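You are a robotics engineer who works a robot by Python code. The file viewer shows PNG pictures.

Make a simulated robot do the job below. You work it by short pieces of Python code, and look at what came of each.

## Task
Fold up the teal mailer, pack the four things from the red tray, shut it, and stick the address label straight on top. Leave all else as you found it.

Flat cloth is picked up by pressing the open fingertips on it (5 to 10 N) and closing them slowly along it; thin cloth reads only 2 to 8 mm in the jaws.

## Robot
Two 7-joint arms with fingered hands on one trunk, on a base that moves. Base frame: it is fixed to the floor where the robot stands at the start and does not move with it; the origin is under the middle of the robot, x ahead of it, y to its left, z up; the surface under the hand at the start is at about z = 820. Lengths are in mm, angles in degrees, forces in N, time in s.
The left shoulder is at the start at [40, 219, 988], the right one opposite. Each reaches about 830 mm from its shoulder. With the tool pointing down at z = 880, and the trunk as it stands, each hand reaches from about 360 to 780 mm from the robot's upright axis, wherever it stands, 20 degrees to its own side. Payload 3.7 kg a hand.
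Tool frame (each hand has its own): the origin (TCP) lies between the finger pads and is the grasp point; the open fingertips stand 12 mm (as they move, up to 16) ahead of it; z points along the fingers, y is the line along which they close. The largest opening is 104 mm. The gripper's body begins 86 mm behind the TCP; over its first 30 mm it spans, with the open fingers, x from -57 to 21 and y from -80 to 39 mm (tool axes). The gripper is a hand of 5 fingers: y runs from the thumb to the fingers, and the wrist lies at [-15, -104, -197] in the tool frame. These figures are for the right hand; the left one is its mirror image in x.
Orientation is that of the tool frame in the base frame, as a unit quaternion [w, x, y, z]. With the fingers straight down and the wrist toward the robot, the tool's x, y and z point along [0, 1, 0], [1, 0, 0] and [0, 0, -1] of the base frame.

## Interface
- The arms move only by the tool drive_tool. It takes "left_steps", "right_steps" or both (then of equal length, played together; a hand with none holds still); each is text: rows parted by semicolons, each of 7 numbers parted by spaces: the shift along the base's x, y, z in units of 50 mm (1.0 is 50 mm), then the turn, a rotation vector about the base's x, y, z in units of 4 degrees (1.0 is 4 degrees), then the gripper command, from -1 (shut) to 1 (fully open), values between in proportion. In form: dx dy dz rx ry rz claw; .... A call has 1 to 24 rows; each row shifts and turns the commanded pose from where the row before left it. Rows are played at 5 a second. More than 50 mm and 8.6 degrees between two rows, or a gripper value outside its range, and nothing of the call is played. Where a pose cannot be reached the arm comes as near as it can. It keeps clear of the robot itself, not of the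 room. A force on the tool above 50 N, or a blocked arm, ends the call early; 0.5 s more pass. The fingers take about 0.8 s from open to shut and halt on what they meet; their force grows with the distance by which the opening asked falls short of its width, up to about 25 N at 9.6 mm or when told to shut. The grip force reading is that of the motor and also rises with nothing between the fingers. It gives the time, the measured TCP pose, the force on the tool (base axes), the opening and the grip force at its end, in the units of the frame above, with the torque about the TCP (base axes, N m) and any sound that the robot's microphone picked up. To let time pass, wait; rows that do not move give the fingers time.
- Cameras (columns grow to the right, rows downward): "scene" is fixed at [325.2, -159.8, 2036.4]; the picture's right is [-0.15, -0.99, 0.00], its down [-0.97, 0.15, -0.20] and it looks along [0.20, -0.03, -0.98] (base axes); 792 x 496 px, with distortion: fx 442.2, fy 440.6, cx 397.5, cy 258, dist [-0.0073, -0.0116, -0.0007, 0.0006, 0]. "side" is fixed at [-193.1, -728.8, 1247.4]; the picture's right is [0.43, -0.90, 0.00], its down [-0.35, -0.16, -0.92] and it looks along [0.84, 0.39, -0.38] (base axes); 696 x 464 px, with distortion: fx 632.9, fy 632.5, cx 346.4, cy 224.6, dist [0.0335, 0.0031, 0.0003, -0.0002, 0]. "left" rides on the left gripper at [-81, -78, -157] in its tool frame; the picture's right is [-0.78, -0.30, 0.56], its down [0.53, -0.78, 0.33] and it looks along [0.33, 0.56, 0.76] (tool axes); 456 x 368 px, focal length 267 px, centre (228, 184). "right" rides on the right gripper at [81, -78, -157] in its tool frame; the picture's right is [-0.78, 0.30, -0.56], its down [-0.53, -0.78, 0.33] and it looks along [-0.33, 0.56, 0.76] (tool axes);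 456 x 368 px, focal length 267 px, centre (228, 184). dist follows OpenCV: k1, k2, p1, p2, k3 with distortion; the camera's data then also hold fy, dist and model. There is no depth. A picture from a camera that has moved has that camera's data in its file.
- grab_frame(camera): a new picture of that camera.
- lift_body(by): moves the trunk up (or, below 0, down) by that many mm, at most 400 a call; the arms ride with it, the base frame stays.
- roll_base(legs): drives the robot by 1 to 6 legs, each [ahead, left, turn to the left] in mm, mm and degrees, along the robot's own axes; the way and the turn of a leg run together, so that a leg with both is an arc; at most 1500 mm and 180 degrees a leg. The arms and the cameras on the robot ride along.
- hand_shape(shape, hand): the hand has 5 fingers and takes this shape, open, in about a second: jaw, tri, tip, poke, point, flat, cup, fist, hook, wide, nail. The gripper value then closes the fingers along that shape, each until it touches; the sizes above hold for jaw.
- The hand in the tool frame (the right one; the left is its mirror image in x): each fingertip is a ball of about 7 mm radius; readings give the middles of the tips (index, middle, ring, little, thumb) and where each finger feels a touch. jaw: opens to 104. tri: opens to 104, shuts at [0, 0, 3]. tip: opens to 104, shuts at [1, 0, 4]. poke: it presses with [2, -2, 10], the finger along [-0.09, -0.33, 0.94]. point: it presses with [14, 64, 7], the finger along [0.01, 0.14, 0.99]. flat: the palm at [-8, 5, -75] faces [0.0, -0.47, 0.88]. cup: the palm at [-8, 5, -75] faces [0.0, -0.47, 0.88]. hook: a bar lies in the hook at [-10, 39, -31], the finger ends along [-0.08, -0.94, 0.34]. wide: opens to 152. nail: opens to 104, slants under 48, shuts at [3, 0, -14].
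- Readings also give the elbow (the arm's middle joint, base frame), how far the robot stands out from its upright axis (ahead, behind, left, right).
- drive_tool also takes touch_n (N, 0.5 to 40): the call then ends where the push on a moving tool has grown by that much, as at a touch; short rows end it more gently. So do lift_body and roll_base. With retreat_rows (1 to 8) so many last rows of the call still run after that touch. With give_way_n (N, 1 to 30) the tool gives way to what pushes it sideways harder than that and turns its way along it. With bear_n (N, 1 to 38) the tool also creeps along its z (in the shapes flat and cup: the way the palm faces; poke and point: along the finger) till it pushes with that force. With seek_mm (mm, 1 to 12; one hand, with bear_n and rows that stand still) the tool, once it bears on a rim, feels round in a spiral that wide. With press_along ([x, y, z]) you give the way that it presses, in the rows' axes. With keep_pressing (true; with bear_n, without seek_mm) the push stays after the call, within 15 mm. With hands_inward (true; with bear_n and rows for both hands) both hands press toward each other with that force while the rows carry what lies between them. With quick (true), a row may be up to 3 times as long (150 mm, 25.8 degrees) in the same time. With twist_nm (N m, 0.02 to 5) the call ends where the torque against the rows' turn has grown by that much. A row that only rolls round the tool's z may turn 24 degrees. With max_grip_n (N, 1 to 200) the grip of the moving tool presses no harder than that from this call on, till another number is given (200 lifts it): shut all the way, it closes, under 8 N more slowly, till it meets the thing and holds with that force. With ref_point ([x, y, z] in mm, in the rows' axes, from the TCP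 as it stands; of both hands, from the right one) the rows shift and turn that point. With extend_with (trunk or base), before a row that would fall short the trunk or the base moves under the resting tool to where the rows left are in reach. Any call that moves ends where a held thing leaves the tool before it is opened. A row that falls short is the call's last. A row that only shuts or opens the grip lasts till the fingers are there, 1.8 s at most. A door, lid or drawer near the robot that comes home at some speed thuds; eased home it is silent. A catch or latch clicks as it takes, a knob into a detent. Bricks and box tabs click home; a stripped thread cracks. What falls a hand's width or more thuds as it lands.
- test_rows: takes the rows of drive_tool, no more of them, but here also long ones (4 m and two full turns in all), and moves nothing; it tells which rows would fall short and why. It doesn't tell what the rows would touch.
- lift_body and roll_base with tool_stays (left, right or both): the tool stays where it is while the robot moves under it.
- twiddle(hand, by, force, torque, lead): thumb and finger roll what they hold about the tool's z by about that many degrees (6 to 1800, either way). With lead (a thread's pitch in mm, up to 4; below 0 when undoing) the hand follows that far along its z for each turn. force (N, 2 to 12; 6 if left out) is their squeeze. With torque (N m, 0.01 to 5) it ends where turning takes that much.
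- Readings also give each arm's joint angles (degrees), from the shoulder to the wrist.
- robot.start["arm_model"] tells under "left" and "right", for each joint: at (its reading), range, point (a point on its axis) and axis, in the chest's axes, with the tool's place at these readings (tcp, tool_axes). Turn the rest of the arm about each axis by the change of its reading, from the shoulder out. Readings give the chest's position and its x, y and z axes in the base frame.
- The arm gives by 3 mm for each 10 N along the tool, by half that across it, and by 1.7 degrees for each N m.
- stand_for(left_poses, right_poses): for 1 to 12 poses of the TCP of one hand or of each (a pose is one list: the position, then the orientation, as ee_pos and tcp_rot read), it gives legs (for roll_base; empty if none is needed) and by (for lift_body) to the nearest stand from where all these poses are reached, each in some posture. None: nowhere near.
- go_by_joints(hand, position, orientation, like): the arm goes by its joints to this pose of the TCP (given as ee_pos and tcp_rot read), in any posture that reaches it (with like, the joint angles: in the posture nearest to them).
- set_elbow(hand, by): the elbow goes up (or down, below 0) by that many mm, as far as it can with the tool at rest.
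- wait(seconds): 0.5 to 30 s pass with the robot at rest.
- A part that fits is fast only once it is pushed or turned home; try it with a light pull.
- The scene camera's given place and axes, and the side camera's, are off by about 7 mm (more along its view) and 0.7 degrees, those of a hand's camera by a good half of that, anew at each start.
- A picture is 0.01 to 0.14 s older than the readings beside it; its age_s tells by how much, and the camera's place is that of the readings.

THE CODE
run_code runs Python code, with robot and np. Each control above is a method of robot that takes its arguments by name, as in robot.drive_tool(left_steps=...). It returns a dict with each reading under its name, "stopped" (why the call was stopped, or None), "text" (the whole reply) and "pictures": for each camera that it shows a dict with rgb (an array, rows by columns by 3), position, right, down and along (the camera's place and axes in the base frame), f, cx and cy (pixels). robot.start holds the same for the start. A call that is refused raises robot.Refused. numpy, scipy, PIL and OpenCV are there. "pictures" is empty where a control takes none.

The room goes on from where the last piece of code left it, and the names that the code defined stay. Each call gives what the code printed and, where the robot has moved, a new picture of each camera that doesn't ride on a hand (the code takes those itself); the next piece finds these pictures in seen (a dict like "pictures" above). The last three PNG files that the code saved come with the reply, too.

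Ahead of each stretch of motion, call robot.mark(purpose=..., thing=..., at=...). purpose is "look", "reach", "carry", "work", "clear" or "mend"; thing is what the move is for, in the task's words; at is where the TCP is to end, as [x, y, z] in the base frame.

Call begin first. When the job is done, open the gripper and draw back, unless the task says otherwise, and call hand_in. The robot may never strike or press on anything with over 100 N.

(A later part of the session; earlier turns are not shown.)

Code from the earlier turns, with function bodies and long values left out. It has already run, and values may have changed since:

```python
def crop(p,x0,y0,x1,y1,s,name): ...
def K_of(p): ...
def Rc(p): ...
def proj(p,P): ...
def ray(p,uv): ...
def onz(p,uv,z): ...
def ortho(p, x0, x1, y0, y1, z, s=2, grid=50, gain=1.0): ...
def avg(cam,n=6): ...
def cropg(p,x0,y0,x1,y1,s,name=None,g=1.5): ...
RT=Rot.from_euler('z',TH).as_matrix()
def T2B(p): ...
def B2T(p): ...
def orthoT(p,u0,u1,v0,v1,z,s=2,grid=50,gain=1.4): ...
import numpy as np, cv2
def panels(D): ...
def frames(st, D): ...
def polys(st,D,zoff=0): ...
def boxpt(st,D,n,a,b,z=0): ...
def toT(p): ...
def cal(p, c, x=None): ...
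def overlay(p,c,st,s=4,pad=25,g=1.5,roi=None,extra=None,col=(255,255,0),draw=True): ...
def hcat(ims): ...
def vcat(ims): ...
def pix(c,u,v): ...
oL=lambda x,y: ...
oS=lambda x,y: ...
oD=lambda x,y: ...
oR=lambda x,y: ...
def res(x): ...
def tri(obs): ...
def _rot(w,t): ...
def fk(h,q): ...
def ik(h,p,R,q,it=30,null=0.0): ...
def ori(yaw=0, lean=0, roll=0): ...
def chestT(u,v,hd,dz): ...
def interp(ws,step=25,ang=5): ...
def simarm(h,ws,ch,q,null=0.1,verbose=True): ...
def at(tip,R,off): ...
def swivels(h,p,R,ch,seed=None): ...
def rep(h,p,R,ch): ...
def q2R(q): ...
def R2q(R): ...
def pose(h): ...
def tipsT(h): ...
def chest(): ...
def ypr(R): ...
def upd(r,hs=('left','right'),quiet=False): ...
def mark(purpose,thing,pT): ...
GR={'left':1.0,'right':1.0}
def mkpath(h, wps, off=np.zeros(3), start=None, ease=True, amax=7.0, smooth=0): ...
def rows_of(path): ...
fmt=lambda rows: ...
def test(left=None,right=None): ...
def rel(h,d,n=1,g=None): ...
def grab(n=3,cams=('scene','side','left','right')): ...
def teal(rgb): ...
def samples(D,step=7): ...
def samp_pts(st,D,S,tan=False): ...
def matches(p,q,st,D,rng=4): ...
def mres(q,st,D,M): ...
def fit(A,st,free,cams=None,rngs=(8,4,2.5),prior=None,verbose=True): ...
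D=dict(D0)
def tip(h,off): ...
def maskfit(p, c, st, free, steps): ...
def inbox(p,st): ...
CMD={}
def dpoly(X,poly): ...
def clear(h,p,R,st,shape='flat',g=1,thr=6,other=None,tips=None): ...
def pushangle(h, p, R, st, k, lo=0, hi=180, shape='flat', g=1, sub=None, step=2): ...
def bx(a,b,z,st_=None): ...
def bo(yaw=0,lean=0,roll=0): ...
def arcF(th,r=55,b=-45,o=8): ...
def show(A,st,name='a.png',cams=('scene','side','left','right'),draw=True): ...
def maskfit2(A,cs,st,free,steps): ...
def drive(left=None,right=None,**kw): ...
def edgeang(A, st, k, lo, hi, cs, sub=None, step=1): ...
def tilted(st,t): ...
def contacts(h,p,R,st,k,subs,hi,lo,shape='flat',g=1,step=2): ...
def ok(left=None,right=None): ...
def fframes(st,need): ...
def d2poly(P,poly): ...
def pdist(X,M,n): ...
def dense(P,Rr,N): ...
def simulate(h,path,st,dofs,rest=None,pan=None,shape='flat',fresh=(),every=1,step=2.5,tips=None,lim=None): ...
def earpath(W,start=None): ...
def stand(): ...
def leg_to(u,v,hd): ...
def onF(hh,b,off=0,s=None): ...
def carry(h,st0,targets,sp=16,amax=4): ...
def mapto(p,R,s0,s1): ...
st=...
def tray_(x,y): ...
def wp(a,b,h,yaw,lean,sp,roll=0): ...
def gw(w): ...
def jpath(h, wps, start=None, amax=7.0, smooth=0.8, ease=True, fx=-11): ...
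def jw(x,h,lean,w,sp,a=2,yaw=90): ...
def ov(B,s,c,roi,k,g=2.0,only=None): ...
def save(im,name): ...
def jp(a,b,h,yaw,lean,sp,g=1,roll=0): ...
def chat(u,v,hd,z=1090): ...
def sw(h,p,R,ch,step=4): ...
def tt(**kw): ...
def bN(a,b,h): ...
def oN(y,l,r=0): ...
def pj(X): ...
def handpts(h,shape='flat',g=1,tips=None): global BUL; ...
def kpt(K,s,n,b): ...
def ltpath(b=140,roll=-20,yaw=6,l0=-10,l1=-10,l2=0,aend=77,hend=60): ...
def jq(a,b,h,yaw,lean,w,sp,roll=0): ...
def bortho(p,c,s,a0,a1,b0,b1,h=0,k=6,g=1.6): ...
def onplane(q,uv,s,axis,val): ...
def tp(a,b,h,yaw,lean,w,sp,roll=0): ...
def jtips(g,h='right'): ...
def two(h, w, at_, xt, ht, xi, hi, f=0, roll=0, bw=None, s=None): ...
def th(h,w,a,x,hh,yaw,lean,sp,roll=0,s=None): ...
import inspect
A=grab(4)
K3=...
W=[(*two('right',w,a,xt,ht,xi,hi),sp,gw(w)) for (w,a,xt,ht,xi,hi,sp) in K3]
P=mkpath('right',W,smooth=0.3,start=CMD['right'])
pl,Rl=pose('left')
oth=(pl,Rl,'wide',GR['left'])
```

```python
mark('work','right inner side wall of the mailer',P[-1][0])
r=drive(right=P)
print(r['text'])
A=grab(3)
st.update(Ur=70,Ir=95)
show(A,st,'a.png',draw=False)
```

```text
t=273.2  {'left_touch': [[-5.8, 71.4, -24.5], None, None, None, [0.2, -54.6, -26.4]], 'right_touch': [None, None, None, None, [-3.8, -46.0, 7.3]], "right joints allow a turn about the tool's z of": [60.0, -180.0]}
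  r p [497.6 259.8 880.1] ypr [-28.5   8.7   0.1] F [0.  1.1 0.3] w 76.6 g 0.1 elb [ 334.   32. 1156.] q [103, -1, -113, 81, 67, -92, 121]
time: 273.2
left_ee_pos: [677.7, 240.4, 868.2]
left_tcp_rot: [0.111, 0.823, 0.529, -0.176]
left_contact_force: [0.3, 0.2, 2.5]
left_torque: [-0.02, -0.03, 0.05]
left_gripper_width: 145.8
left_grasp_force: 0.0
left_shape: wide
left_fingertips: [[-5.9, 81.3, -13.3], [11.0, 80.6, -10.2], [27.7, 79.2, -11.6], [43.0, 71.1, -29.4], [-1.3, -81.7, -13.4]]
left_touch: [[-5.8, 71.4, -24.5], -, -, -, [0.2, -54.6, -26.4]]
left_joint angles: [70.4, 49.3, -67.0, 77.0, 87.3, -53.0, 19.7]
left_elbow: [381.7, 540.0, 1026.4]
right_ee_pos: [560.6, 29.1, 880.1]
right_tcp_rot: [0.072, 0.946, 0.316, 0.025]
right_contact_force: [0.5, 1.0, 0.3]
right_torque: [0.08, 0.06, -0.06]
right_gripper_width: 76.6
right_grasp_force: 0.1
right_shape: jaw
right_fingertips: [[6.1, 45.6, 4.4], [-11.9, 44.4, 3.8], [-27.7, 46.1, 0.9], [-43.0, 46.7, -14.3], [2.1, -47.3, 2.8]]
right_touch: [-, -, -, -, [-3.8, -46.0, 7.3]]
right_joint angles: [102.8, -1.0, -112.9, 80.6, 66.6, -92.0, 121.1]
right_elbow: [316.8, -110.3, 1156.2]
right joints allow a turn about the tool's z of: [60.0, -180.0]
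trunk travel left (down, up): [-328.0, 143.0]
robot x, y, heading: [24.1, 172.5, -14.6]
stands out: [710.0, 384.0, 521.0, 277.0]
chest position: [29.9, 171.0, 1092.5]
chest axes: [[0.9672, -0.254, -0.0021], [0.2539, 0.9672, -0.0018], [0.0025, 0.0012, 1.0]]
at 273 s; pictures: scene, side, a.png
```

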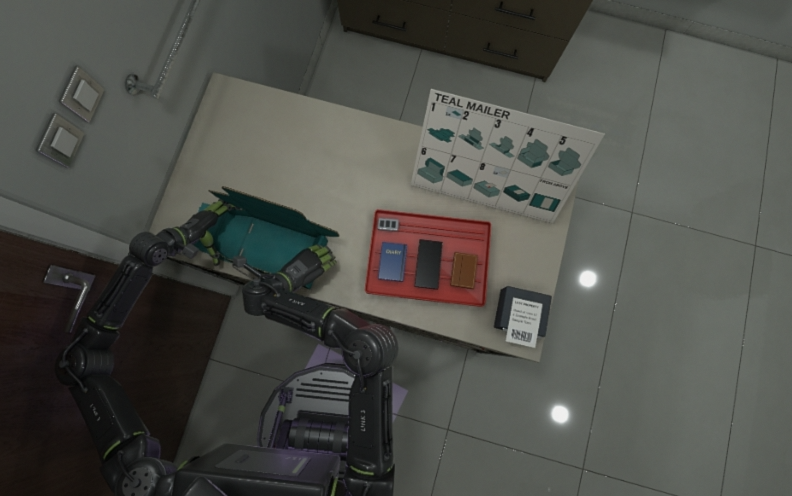

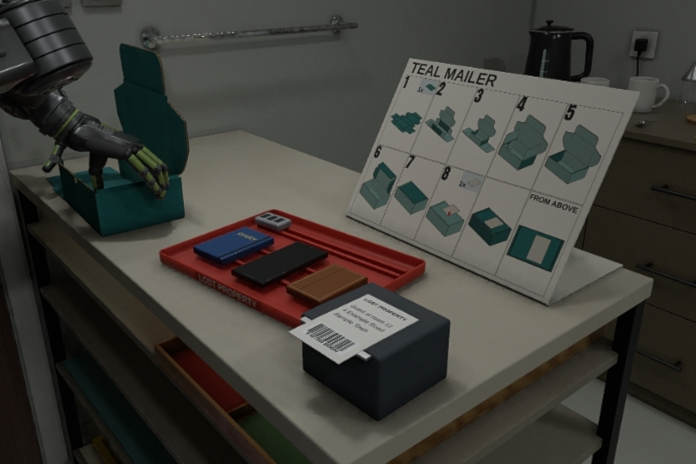

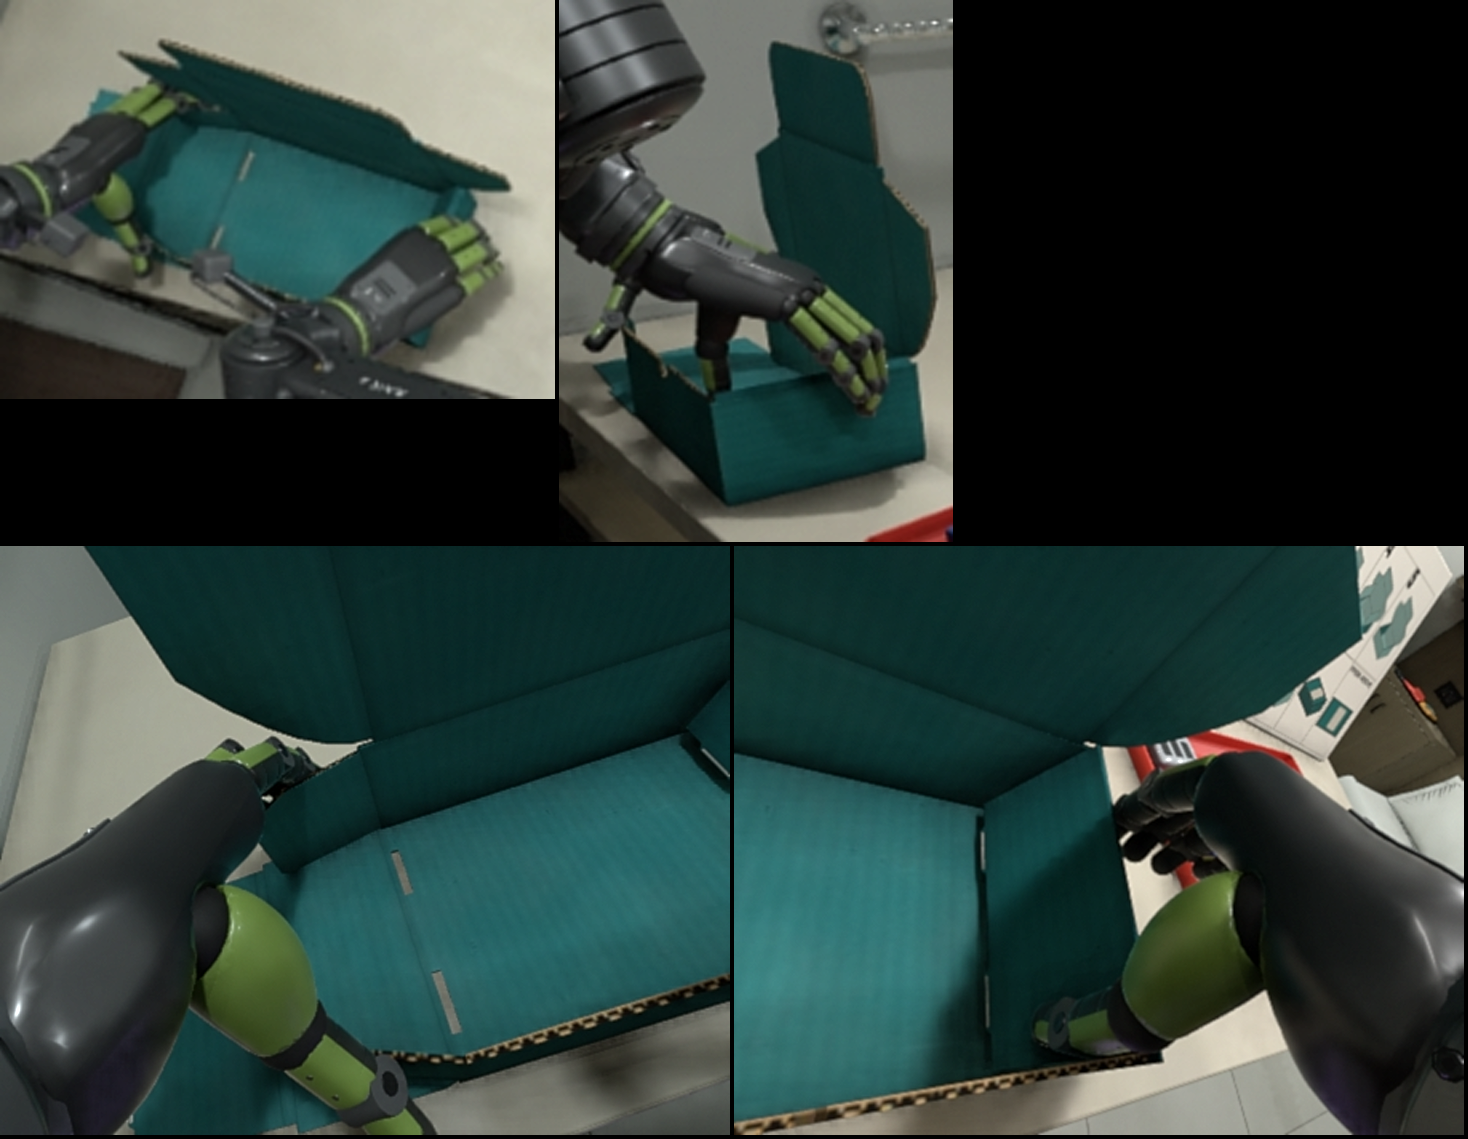

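```python
s=dict(st); s.update(yaw=-1.5,u=515,Ur=65,Ir=95,Sr=88)
s=fit(A,s,['u','v','yaw','F','K','Sr','Ur','Ir'],prior={'Ur':15,'Ir':15})
show(A,s,'a.png')
print(np.round([inbox(t,s) for t in tipsT('right')],1)); print(np.round([inbox(t,s) for t in tipsT('left')],1))
save(hcat([cropg(A['right'],120,100,300,340,4,None,2.5),cropg(A['left'],380,60,456,180,6,None,2.5)]),'b.png')
```

```text
u=513.9(0.3) v=368.3(0.5) yaw=-3.3(0.1) F=92.2(1.2) K=91.0(0.1) Sr=87.4(0.4) Ur=63.6(15.3) Ir=95.0(15.0) {'scene': (94, 0.37), 'side': (109, 0.37), 'left': (18, 1.01), 'right': (24, 0.24)}
[[[  33.9 -123.1   60.7]]

 [[  25.1 -138.9   61.1]]

 [[  19.5 -153.7   64.2]]

 [[  11.4 -166.9   79.3]]

 [[ -51.1  -87.5   48.1]]]
[[[ 75.9 137.   60.5]]

 [[ 74.4 151.1  50.8]]

 [[ 72.  166.8  45.2]]

 [[ 62.8 187.6  55.3]]

 [[-87.1 131.9  59.3]]]
at 273 s; pictures: a.png, b.png
```

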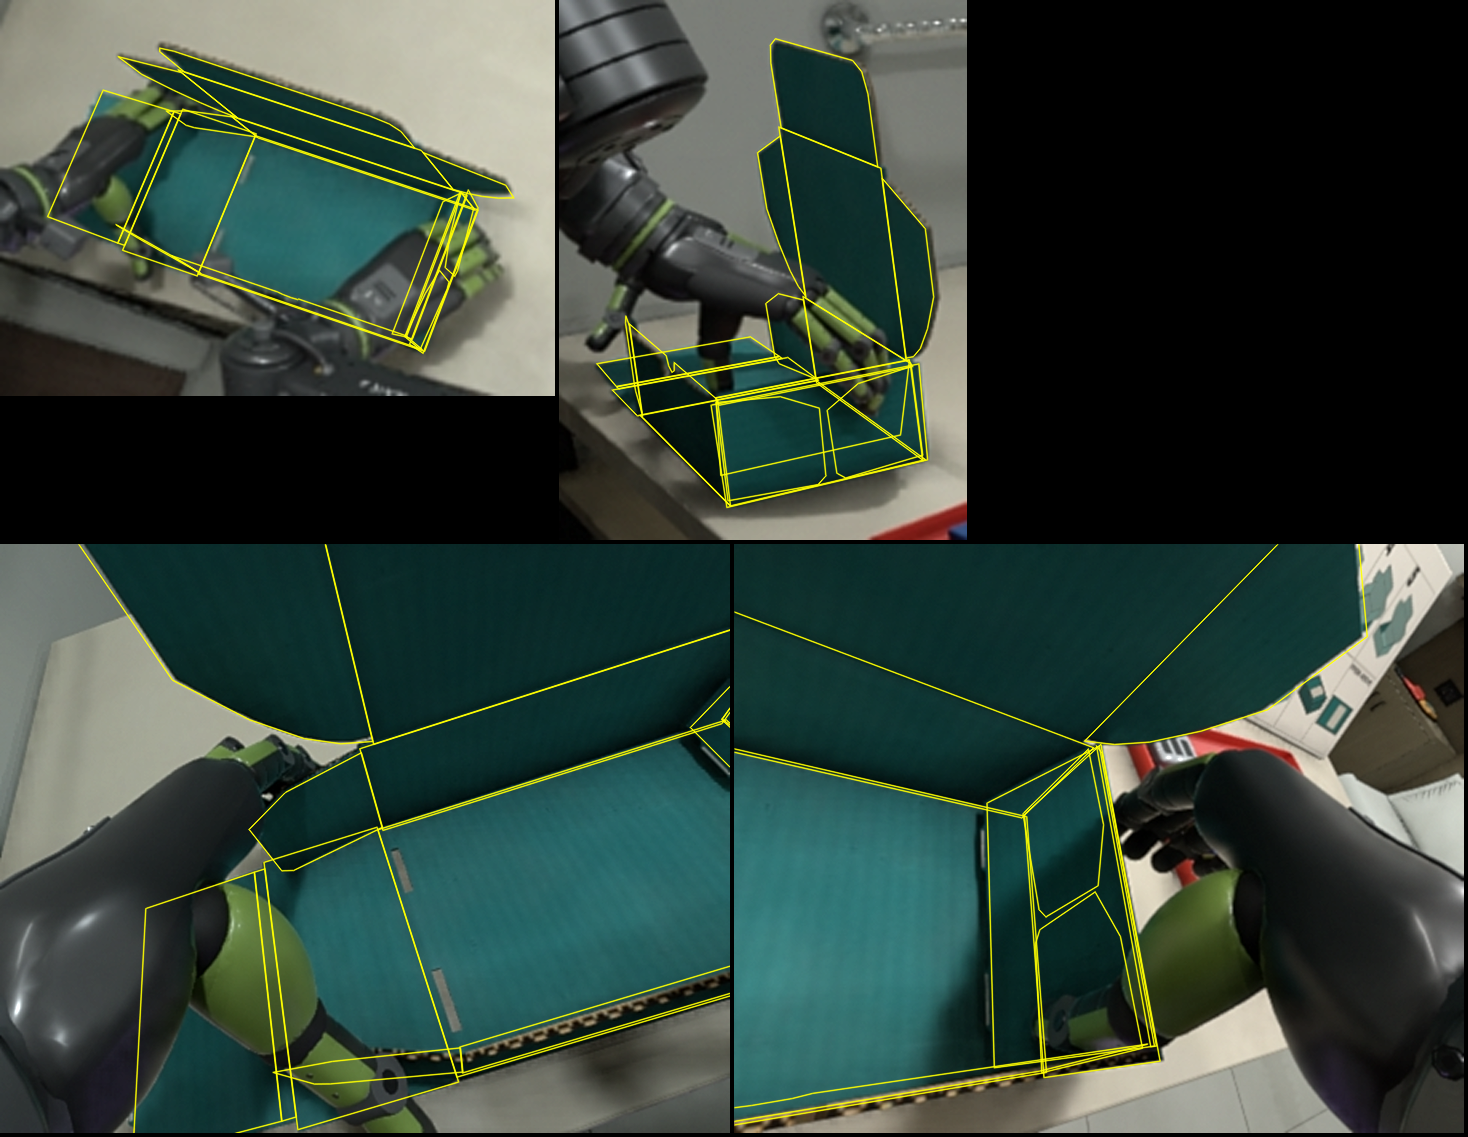

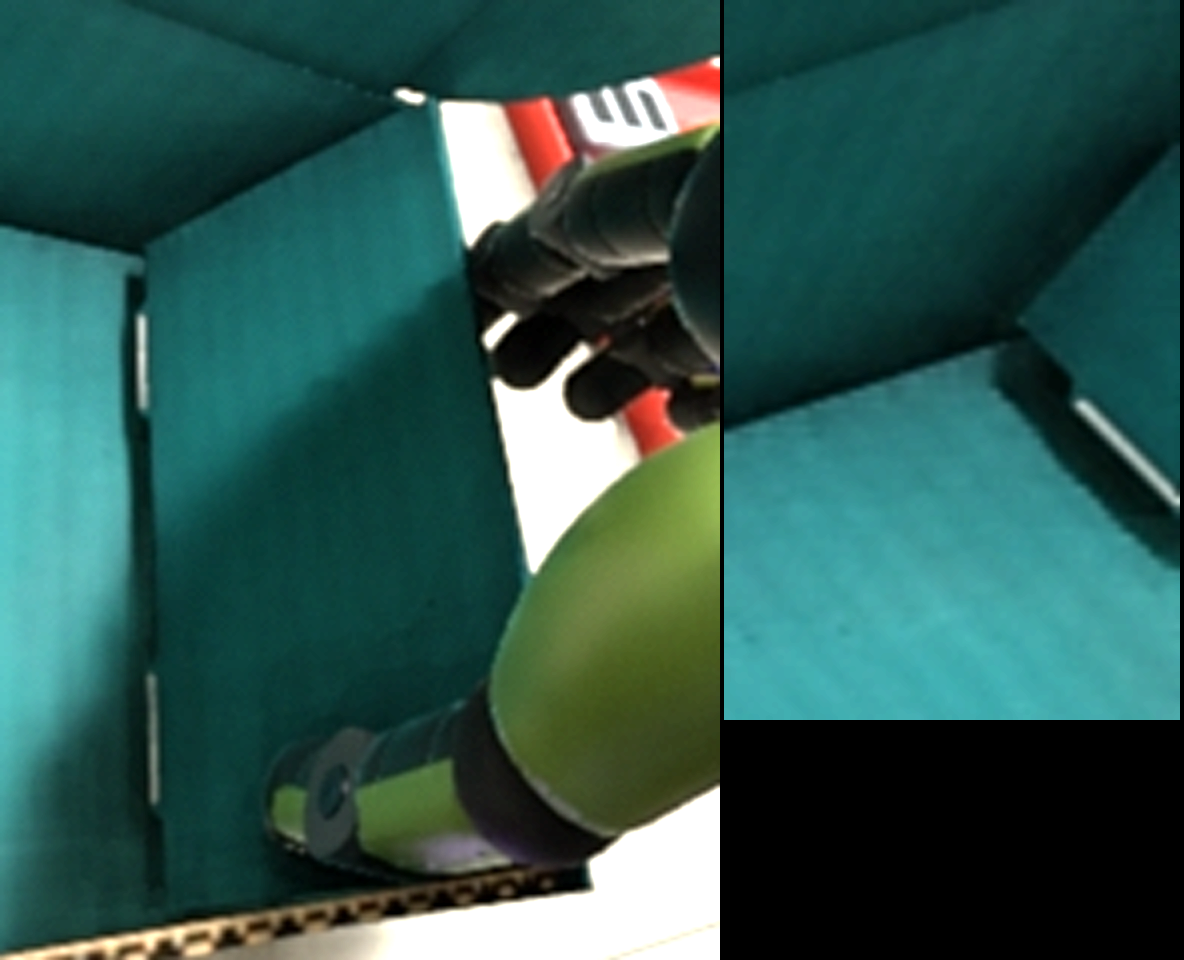

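```python
st=dict(s); st.update(F=91,Sr=90,Ur=62,Ir=118,EKr=90,EFr=90)
for roll in (0,-6,-12,-18):
  for (w,a,ht) in ((88,-42,48),(88,-38,42),(84,-36,44),(76,-34,48)):
    p,R=two('right',w,a,14.5,ht,5,87,roll=roll)
    tb=np.array([inbox(t,st)[0] for t in p+jtips(gw(w))@R.T])
    print(roll,w,a,ht,np.round(ypr(R)),'idx',np.round(tb[0]),'mid',np.round(tb[1]),clear('right',p,R,st,'jaw',gw(w),8,oth))
P_,Rr_,N_=handpts('right','jaw',gw(88)); 
for n in sorted(set(N_)):
    m=np.array(N_)==n
    if n.startswith('th') or n.startswith('idx'): print(n,np.round(P_[m][0]),np.round(P_[m][-1]),Rr_[m][0],Rr_[m][-1])
```

```text
0 88 -42 48 [-15.  27.   0.] idx [  37. -109.   87.] mid [  34. -126.   86.] {'F': 'thumb2:7', 'EFr': 'thumb0:3', 'Sr': 'idx0:5', 'Ur': 'idx0:1', 'Ir': 'thumb0:0'}
0 88 -38 42 [-15.  31.   0.] idx [  37. -109.   87.] mid [  34. -126.   86.] {'F': 'thumb3:5', 'EFr': 'thumb0:3', 'Sr': 'idx0:5', 'Ur': 'idx0:1', 'Ir': 'thumb0:0'}
0 84 -36 44 [-16.  31.  -0.] idx [  36. -109.   87.] mid [  33. -126.   86.] {'F': 'thumb3:7', 'EFr': 'thumb0:3', 'Sr': 'idx0:5', 'Ur': 'idx0:1', 'Ir': 'thumb0:0'}
0 76 -34 48 [-17.  32.   0.] idx [  31. -109.   87.] mid [  27. -126.   87.] {'EFr': 'thumb0:3', 'Sr': 'idx0:5', 'Ur': 'idx0:1', 'Ir': 'thumb0:0'}
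-6 88 -42 48 [-14.  27.  -6.] idx [  37. -109.   87.] mid [  33. -126.   88.] {'F': 'thumb2:7', 'EFr': 'thumb0:3', 'Sr': 'idx0:5', 'Ur': 'idx0:1', 'Ir': 'thumb0:0'}
-6 88 -38 42 [-15.  32.  -6.] idx [  37. -109.   87.] mid [  33. -126.   88.] {'F': 'thumb3:5', 'EFr': 'thumb0:3', 'Sr': 'idx0:5', 'Ur': 'idx0:1', 'Ir': 'thumb0:0'}
-6 84 -36 44 [-15.  32.  -6.] idx [  36. -109.   87.] mid [  32. -126.   88.] {'F': 'thumb3:7', 'EFr': 'thumb0:3', 'Sr': 'idx0:5', 'Ur': 'idx0:1', 'Ir': 'thumb0:0'}
-6 76 -34 48 [-17.  32.  -6.] idx [  31. -109.   87.] mid [  26. -126.   88.] {'EFr': 'thumb0:3', 'Sr': 'idx0:5', 'Ur': 'idx0:1', 'Ir': 'thumb0:0'}
-12 88 -42 48 [-14.  28. -12.] idx [  37. -109.   87.] mid [  32. -126.   90.] {'EFr': 'thumb0:3', 'Sr': 'idx0:5', 'Ur': 'idx0:1', 'Ir': 'thumb0:0'}
-12 88 -38 42 [-15.  32. -12.] idx [  37. -109.   87.] mid [  32. -125.   89.] {'F': 'thumb3:6', 'EFr': 'thumb0:3', 'Sr': 'idx0:5', 'Ur': 'idx0:1', 'Ir': 'thumb0:0'}
-12 84 -36 44 [-15.  32. -12.] idx [  36. -109.   87.] mid [  31. -125.   89.] {'EFr': 'thumb0:3', 'Sr': 'idx0:5', 'Ur': 'idx0:1', 'Ir': 'thumb0:0'}
-12 76 -34 48 [-17.  33. -12.] idx [  31. -109.   87.] mid [  25. -125.   89.] {'EFr': 'thumb0:3', 'Sr': 'idx0:5', 'Ur': 'idx0:1', 'Ir': 'thumb0:0'}
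-18 88 -42 48 [-14.  28. -18.] idx [  37. -109.   87.] mid [  31. -125.   91.] {'EFr': 'thumb0:3', 'Sr': 'idx0:5', 'Ur': 'idx0:1', 'Ir': 'thumb0:0'}
-18 88 -38 42 [-15.  33. -18.] idx [  37. -109.   87.] mid [  32. -125.   91.] {'F': 'thumb3:7', 'EFr': 'thumb0:3', 'Sr': 'idx0:5', 'Ur': 'idx0:1', 'Ir': 'thumb0:0'}
-18 84 -36 44 [-15.  33. -18.] idx [  36. -109.   87.] mid [  30. -125.   91.] {'EFr': 'thumb0:3', 'Sr': 'idx0:5', 'Ur': 'idx0:1', 'Ir': 'thumb0:0'}
-18 76 -34 48 [-16.  33. -18.] idx [  31. -109.   87.] mid [  25. -125.   91.] {'EFr': 'thumb0:3', 'Sr': 'idx0:5', 'Ur': 'idx0:1', 'Ir': 'thumb0:0'}
idx0 [ 6. 44.  3.] [ 6. 44.  3.] 6.5 6.5
idx1 [ 6. 43. -8.] [ 6. 43. -8.] 7.068181818181818 7.068181818181818
idx2 [  7.  42. -19.] [  7.  42. -19.] 7.615384615384615 7.615384615384615
idx3 [  7.  40. -31.] [  7.  40. -31.] 8.096153846153847 8.096153846153847
idx4 [  8.  38. -42.] [  8.  38. -42.] 8.557692307692308 8.557692307692308
idx5 [  8.  34. -53.] [  8.  34. -53.] 8.91826923076923 8.91826923076923
idx6 [  8.  31. -63.] [  8.  31. -63.] 9.278846153846153 9.278846153846153
idx7 [  9.  27. -74.] [  9.  27. -74.] 9.639423076923077 9.639423076923077
idx8 [  9.  24. -85.] [  9.  24. -85.] 10.0 10.0
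thumb0 [  0. -44.   2.] [  0. -44.   2.] 6.5 6.5
thumb1 [  2. -44. -13.] [  2. -44. -13.] 8.0625 8.0625
thumb2 [  3. -43. -29.] [  3. -43. -29.] 8.263157894736842 8.263157894736842
thumb3 [  4. -41. -44.] [  4. -41. -44.] 8.5 8.5
thumb4 [  6. -38. -59.] [  6. -38. -59.] 11.0 11.0
thumb5 [  8. -34. -74.] [  8. -34. -74.] 13.430555555555555 13.430555555555555
thumb6 [  9. -30. -88.] [  9. -30. -88.] 14.609375 14.609375
thumb7 [  10.  -26. -103.] [  10.  -26. -103.] 14.8046875 14.8046875
thumb8 [  12.  -22. -118.] [  12.  -22. -118.] 15.0 15.0
at 273 s; pictures: none, as the robot has not moved
```

```python
p0,R0=pose('right'); print(CMD['right'][0]-p0)
K4=[(91,-47,24,48,-11,80,-1,10),(88,-44,20,48,-7,92,-3,10),(88,-42,17,48,5,93,-4,8),(88,-42,16,45.5,5,89,-4,5)]
W=[(*two('right',w,a,xt,ht,xi,hi,roll=ro),sp,gw(w)) for (w,a,xt,ht,xi,hi,ro,sp) in K4]
P=mkpath('right',W,smooth=0.3,start=CMD['right'])
pl,Rl=pose('left'); oth=(pl,Rl,'wide',GR['left'])
for p,R,g in P:
    tb=np.array([inbox(t,st)[0] for t in p+jtips(g)@R.T])
    print(np.round(ypr(R)), 'idx',np.round(tb[0]),'mid',np.round(tb[1]),'th',np.round(tb[4]),clear('right',p,R,st,'jaw',g,6,oth))
n=len(P)-1
PL=[(pl+np.array([0,0,-4.0*min(1,i/4)]),Rl,GR['left']) for i in range(n+1)]
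print(tt(left=PL,right=P))
```

```text
[-0.2 -1.1 -0.8]
[-0. -0. -0.] idx [  33. -124.   61.] mid [  26. -140.   60.] th [-51. -91.  48.] {'EKr': 'idx1:5', 'Sr': 'idx1:1', 'Ur': 'idx1:2'}
[-1.  3. -0.] idx [  33. -125.   66.] mid [  26. -140.   65.] th [-51. -91.  48.] {'Sr': 'idx1:2', 'Ur': 'idx1:2'}
[-1. 10. -1.] idx [  32. -125.   75.] mid [  25. -140.   73.] th [-48. -90.  48.] {'F': 'thumb2:6', 'Sr': 'idx0:4', 'Ur': 'idx0:4'}
[ 0. 16. -1.] idx [  30. -124.   84.] mid [  23. -139.   81.] th [-46. -92.  48.] {'F': 'thumb2:4'}
[ 3. 22. -3.] idx [  28. -121.   91.] mid [  22. -137.   88.] th [-44. -94.  48.] {'F': 'thumb2:3', 'Ir': 'thumb0:6'}
[10. 23. -4.] idx [  31. -115.   93.] mid [  27. -131.   90.] th [-43. -96.  48.] {'F': 'thumb2:3', 'Ur': 'thumb2:5', 'Ir': 'thumb1:4'}
[16. 23. -4.] idx [  33. -109.   92.] mid [  31. -126.   89.] th [-42. -98.  47.] {'F': 'thumb2:4', 'EFr': 'thumb1:5', 'Ur': 'thumb2:3', 'Ir': 'thumb1:1'}
[16. 22. -4.] idx [  34. -109.   89.] mid [  32. -126.   86.] th [-42. -98.  46.] {'F': 'thumb2:5', 'EFr': 'thumb1:4', 'Ur': 'thumb2:3', 'Ir': 'thumb1:1'}
every row is in reach
at 273 s; pictures: scene, side
```

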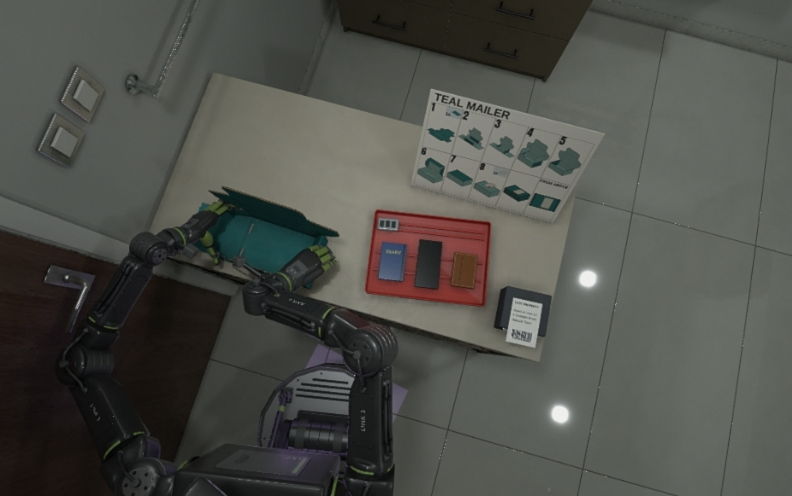

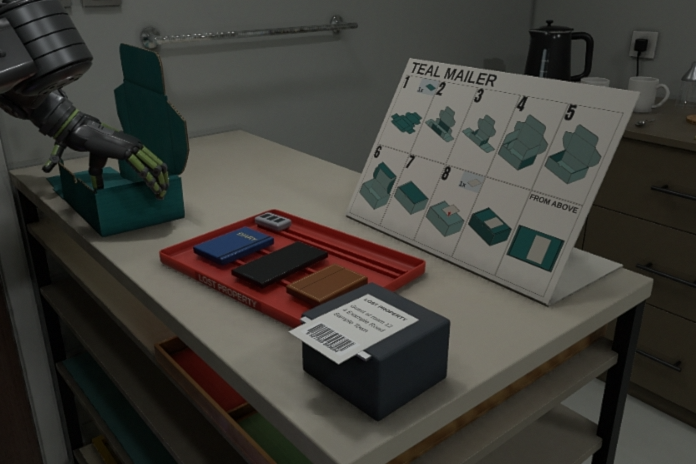

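```python
import types
def gnames(co):
    out=set(co.co_names)
    for c in co.co_consts:
        if isinstance(c,types.CodeType): out|=gnames(c)
    return out
G_=globals(); used={}
for k_,f_ in list(G_.items()):
    if isinstance(f_,types.FunctionType) and f_.__globals__ is G_:
        for nm in gnames(f_.__code__):
            if nm in G_ and not callable(G_[nm]) and not isinstance(G_[nm],types.ModuleType): used.setdefault(nm,[]).append(k_)
for k_,v_ in used.items(): print(k_,v_[:6])
R0=np.array([[0,1,0],[1,0,0],[0,0,-1.]])
print(ypr(pose('right')[1]), ypr(pose('left')[1]))
print([k for k,f in G_.items() if isinstance(f,types.FunctionType) and f.__globals__ is G_])
```

```text
T ['proj', 'T2B', 'polys', 'cal', 'ik', 'interp']
robot ['avg', 'mark', 'test', 'f', '_drive', 'ok']
RT ['T2B', 'B2T', 'pose', 'chest']
CAL ['cal']
D ['overlay', 'fit', 'unpack', 'maskfit', 'inbox', 'clear']
A0 ['pix', 'res']
cams ['res', 'rs']
pts ['res']
names ['res']
sig ['res', 'rs']
ARM ['fk', 'ik', 'swivels']
r_ ['ik', 'stand', 'rows_of', '_drive', 'simulate', '_hp2']
R0 ['ori', 'ypr']
cur ['stand', 'pose', 'tipsT', 'chest', 'upd']
KNOWN ['upd']
GR ['mkpath', 'rel', '_drive', 'jpath']
CMD ['drive']
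x ['fit', 'simulate', 'two']
dk ['unpack', 'rs']
VIEWS ['rs']
MM ['rs']
D0 ['rs']
BUL ['handpts', '_hp2']
BULS ['handpts']
UE ['clear', 'tilted']
st ['bx', 'bo', 'th', 'onF', 'two']
BW_ ['th', 'two']
PN ['fframes']
roll ['d2poly']
POLY ['pdist', 'simulate']
LEN ['simulate']
FR ['earpath']
cR ['tray_', 'pj']
TIPS ['_handpts', '_hp2', 'jtips']
MCP ['_handpts', '_hp2']
sN ['bN', 'oN']
cpos ['pj']
TB0 ['_hp2']
IW ['ltpath']
[-28.5   8.7   0.1] [  0.   -0.2 -24. ]
['save', 'crop', 'K_of', 'Rc', 'proj', 'ray', 'onz', 'ortho', 'avg', 'cropg', 'T2B', 'B2T', 'orthoT', 'panels', 'frames', 'polys', 'boxpt', 'toT', 'cal', 'overlay', 'hcat', 'vcat', 'pix', 'oL', 'oS', 'oD', 'oR', 'res', 'tri', '_rot', 'fk', 'ik', 'ori', 'chestT', 'interp', 'simarm', 'at', 'stand', 'swivels', 'rep', 'q2R', 'R2q', 'pose', 'tipsT', 'chest', 'ypr', 'upd', 'mark', 'mkpath', 'rows_of', 'fmt', 'drive', 'test', 'rel', 'grab', 'teal', 'samples', 'samp_pts', 'matches', 'mres', 'fit', 'unpack', 'rs', 'tip', 'maskfit', 'inbox', 'handpts', 'dpoly', 'clear', 'pushangle', 'bx', 'bo', 'arcF', 'tp', 'f', 'show', 'maskfit2', '_drive', 'edgeang', 'tilted', 'contacts', 'th', 'ok', 'fframes', 'd2poly', 'pdist', 'dense', 'simulate', 'earpath', 'leg_to', 'onF', 'carry', 'mapto', 'tray_', 'wp', '_handpts', 'gw', 'jpath', 'jw', 'ov', '_save', 'jp', 'chat', 'sw', 'tt', 'bN', 'oN', 'pj', '_hp2', 'kpt', 'ltpath', 'jq', 'bortho', 'onplane', 'jtips', 'two', 'gnames']
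at 273 s; pictures: none, as the robot has not moved
```

```python
K4=[(91,-46,24,48,-11,80,-1,10),(88,-42,20,48,-7,92,-3,10),(88,-40,17,48,5,93,-4,8),(88,-40,16,45.5,5,89,-4,5)]
W=[(*two('right',w,a,xt,ht,xi,hi,roll=ro),sp,gw(w)) for (w,a,xt,ht,xi,hi,ro,sp) in K4]
P=mkpath('right',W,smooth=0.3,start=CMD['right'])
pl,Rl=pose('left'); oth=(pl,Rl,'wide',GR['left'])
def prt(h,P,s=None,shape='jaw',other=None,thr=6,every=1,ff=(0,1,4)):
    s=s or st
    for p,R,g in P[::every]:
        tb=np.array([inbox(t,s)[0] for t in p+jtips(g,h)@R.T])
        print(np.round(ypr(R)),' '.join('%s%s'%('imrlt'[k],np.round(tb[k]).astype(int)) for k in ff),clear(h,p,R,s,shape,g,thr,other))
prt('right',P,other=oth)
n=len(P)-1
PL=[(pl+np.array([0,0,-4.0*min(1,i/4)]),Rl,GR['left']) for i in range(n+1)]
print(tt(left=PL,right=P))
```

```text
[-29.   9.   0.] i[  33 -124   61] m[  26 -140   60] t[-51 -91  48] {'EKr': 'idx1:5', 'Sr': 'idx1:1', 'Ur': 'idx1:2'}
[-29.  12.  -0.] i[  33 -125   66] m[  26 -140   65] t[-50 -90  48] {'Sr': 'idx1:1', 'Ur': 'idx1:1'}
[-31.  18.  -1.] i[  32 -125   75] m[  25 -140   75] t[-48 -90  48] {'Sr': 'idx0:4', 'Ur': 'idx0:4'}
[-31.  24.  -2.] i[  31 -124   84] m[  24 -139   84] t[-45 -92  48] {}
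[-29.  31.  -3.] i[  30 -121   91] m[  22 -137   91] t[-42 -94  48] {'Ir': 'thumb0:6'}
[-22.  31.  -4.] i[  33 -115   93] m[  27 -131   93] t[-41 -96  48] {'Ir': 'thumb0:4'}
[-17.  31.  -4.] i[  35 -109   92] m[  31 -126   92] t[-40 -98  47] {'EFr': 'thumb0:5', 'Ir': 'thumb0:2'}
[-16.  31.  -4.] i[  36 -109   89] m[  32 -126   89] t[-40 -98  46] {'EFr': 'thumb0:5', 'Ur': 'idx0:3', 'Ir': 'thumb0:2'}
every row is in reach
at 273 s; pictures: scene, side
```

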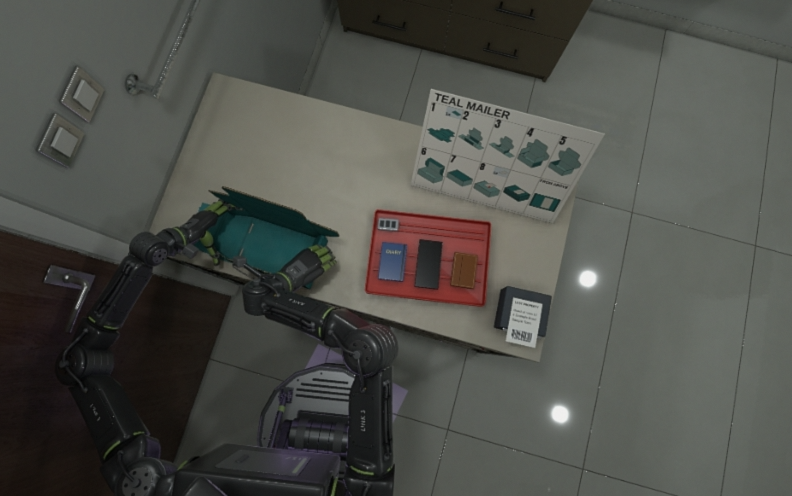

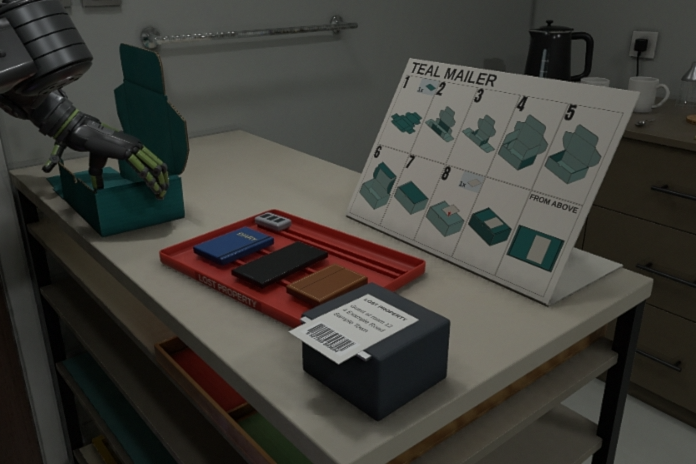

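```python
mark('work','right inner side wall of the mailer',P[-1][0])
r=drive(left=PL,right=P)
def rd(r):
    for k in ('left','right'):
        print(k,'F(T)',np.round(RT.T@np.array(r[k+'_contact_force']),1),'tq',r[k+'_torque'],'tips',r[k+'_fingertips'],'touch',r[k+'_touch'])
    print([l for l in r['text'].split('\n') if 'sound' in l.lower() or 'click' in l.lower() or 'heard' in l.lower()], r.get('stopped'))
rd(r)
A=grab(3)
show(A,st,'a.png')
print(np.round([inbox(t,st)[0] for t in tipsT('right')],1))
save(hcat([cropg(A['right'],120,100,330,340,4,None,2.5),cropg(A['left'],380,60,456,180,6,None,2.5)]),'b.png')
```

```text
t=275.1  {'left_touch': [[-7.5, 67.7, -27.2], None, None, None, [-0.6, -53.9, -27.5]], 'right_touch': [None, None, None, None, [-7.2, -46.0, 10.9]], "left joints allow a turn about the tool's z of": [60.0, -120.0], "right joints allow a turn about the tool's z of": [70.0, -100.0]}
  l p [516.  501.2 863.8] ypr [  0.1  -0.1 -24.1] F [0.2 0.2 2. ] w 145.1 g 0.0 elb [ 123.  649. 1022.] q [70, 49, -67, 77, 87, -53, 20]
  r p [505.4 263.6 893.5] ypr [-15.9  30.6  -4.1] F [0.3 1.5 1. ] w 72.6 g 0.1 elb [ 337.   35. 1106.] q [94, -1, -110, 88, 36, -106, 116]
left F(T) [0.2 0.2 2. ] tq [-0.03, 0.02, -0.01] tips [[-6.1, 80.1, -11.2], [11.0, 80.6, -10.2], [28.2, 77.7, -12.0], [43.0, 71.1, -29.4], [0.3, -81.2, -11.6]] touch [[-7.5, 67.7, -27.2], None, None, None, [-0.6, -53.9, -27.5]]
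right F(T) [0.3 1.5 1. ] tq [0.05, 0.06, -0.04] tips [[6.5, 43.5, 3.9], [-10.6, 43.8, 4.1], [-28.2, 44.2, 1.2], [-42.7, 44.8, -13.5], [-1.2, -43.2, 3.2]] touch [None, None, None, None, [-7.2, -46.0, 10.9]]
[] None
[[  37.6 -107.6   89.9]
 [  33.6 -124.2   90.9]
 [  28.  -140.7   94.7]
 [  17.8 -152.1  108.5]
 [ -37.6  -98.6   46.8]]
at 275 s; pictures: scene, side, a.png, b.png
```

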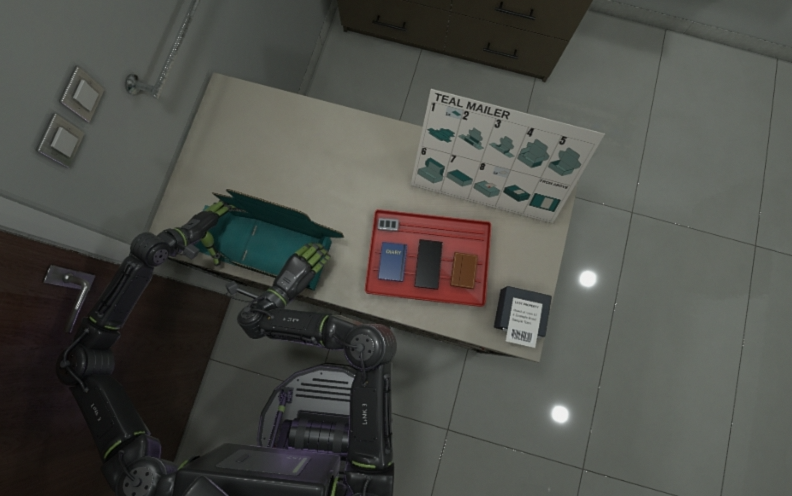

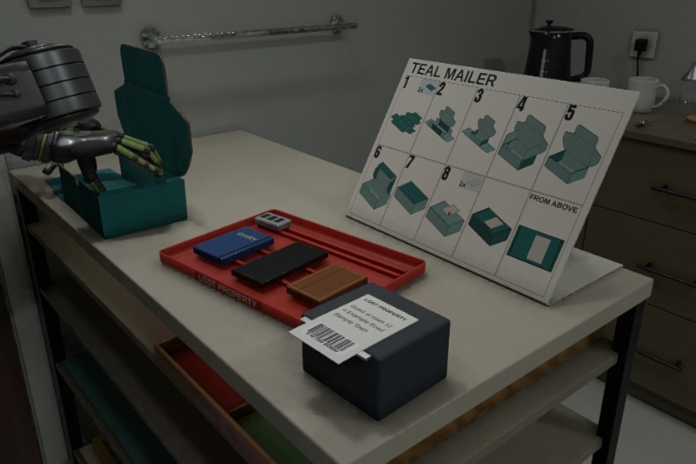

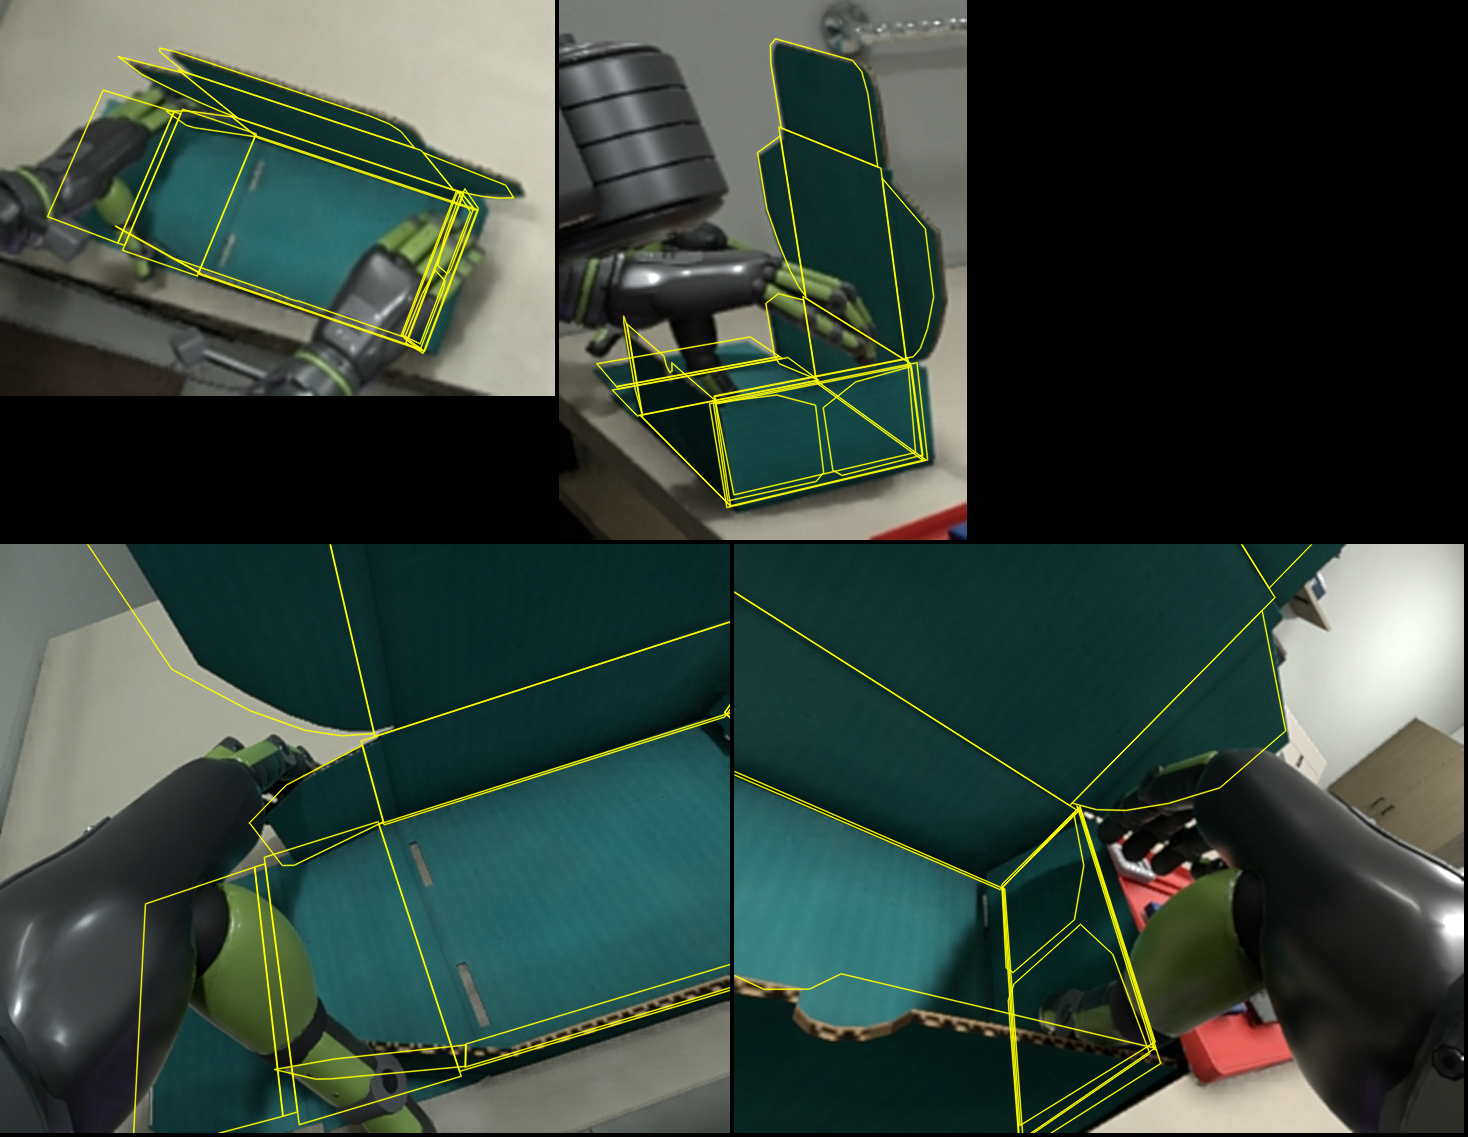

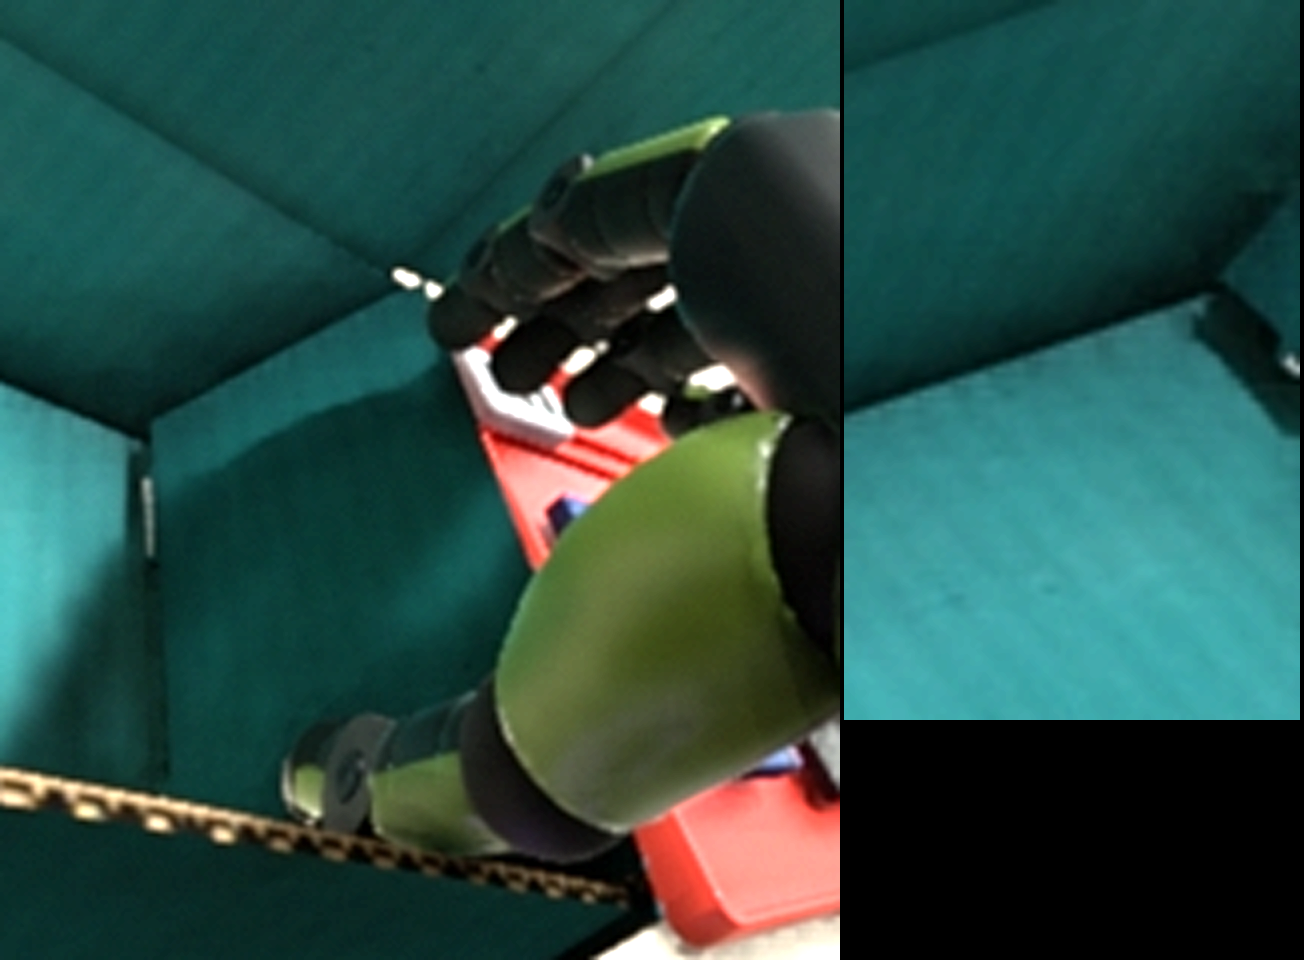

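```python
s=dict(st); s.update(v=358,u=515,Ur=62,Ir=96,Sr=88)
s=fit(A,s,['u','v','yaw','F','K','Sr','EKl','EFl'])
print(np.round([inbox(t,s)[0] for t in tipsT('right')],1)); print(np.round([inbox(t,s)[0] for t in tipsT('left')],1))
save(hcat([ov(A,s,'right',(120,100,330,340),4,2.5,only=['B','Sr','Ur','Ir','F','K']),ov(A,s,'side',(60,150,220,250),6,2.5,only=['Sr','Ur','Ir','F','K'])]),'b.png')
save(cropg(A['side'],60,130,220,250,9,None,2.5),'c.png')
show(A,s,'a.png')
```

```text
u=512.8(0.4) v=357.5(0.3) yaw=-2.4(0.1) F=91.0(10.0) K=91.1(0.1) Sr=88.0(0.8) EKl=7.7(1.1) EFl=10.0(10.0) {'scene': (91, 0.26), 'side': (131, 0.28), 'left': (32, 0.66), 'right': (15, 1.07)}
[[  36.5  -97.3   89.9]
 [  32.3 -113.8   90.9]
 [  26.5 -130.3   94.7]
 [  16.1 -141.5  108.5]
 [ -38.4  -87.1   46.8]]
[[ 77.2 146.2  54.3]
 [ 77.  161.5  46.5]
 [ 73.4 177.8  41.1]
 [ 65.9 198.1  50.9]
 [-84.2 145.2  52.4]]
at 275 s; pictures: b.png, c.png, a.png
```

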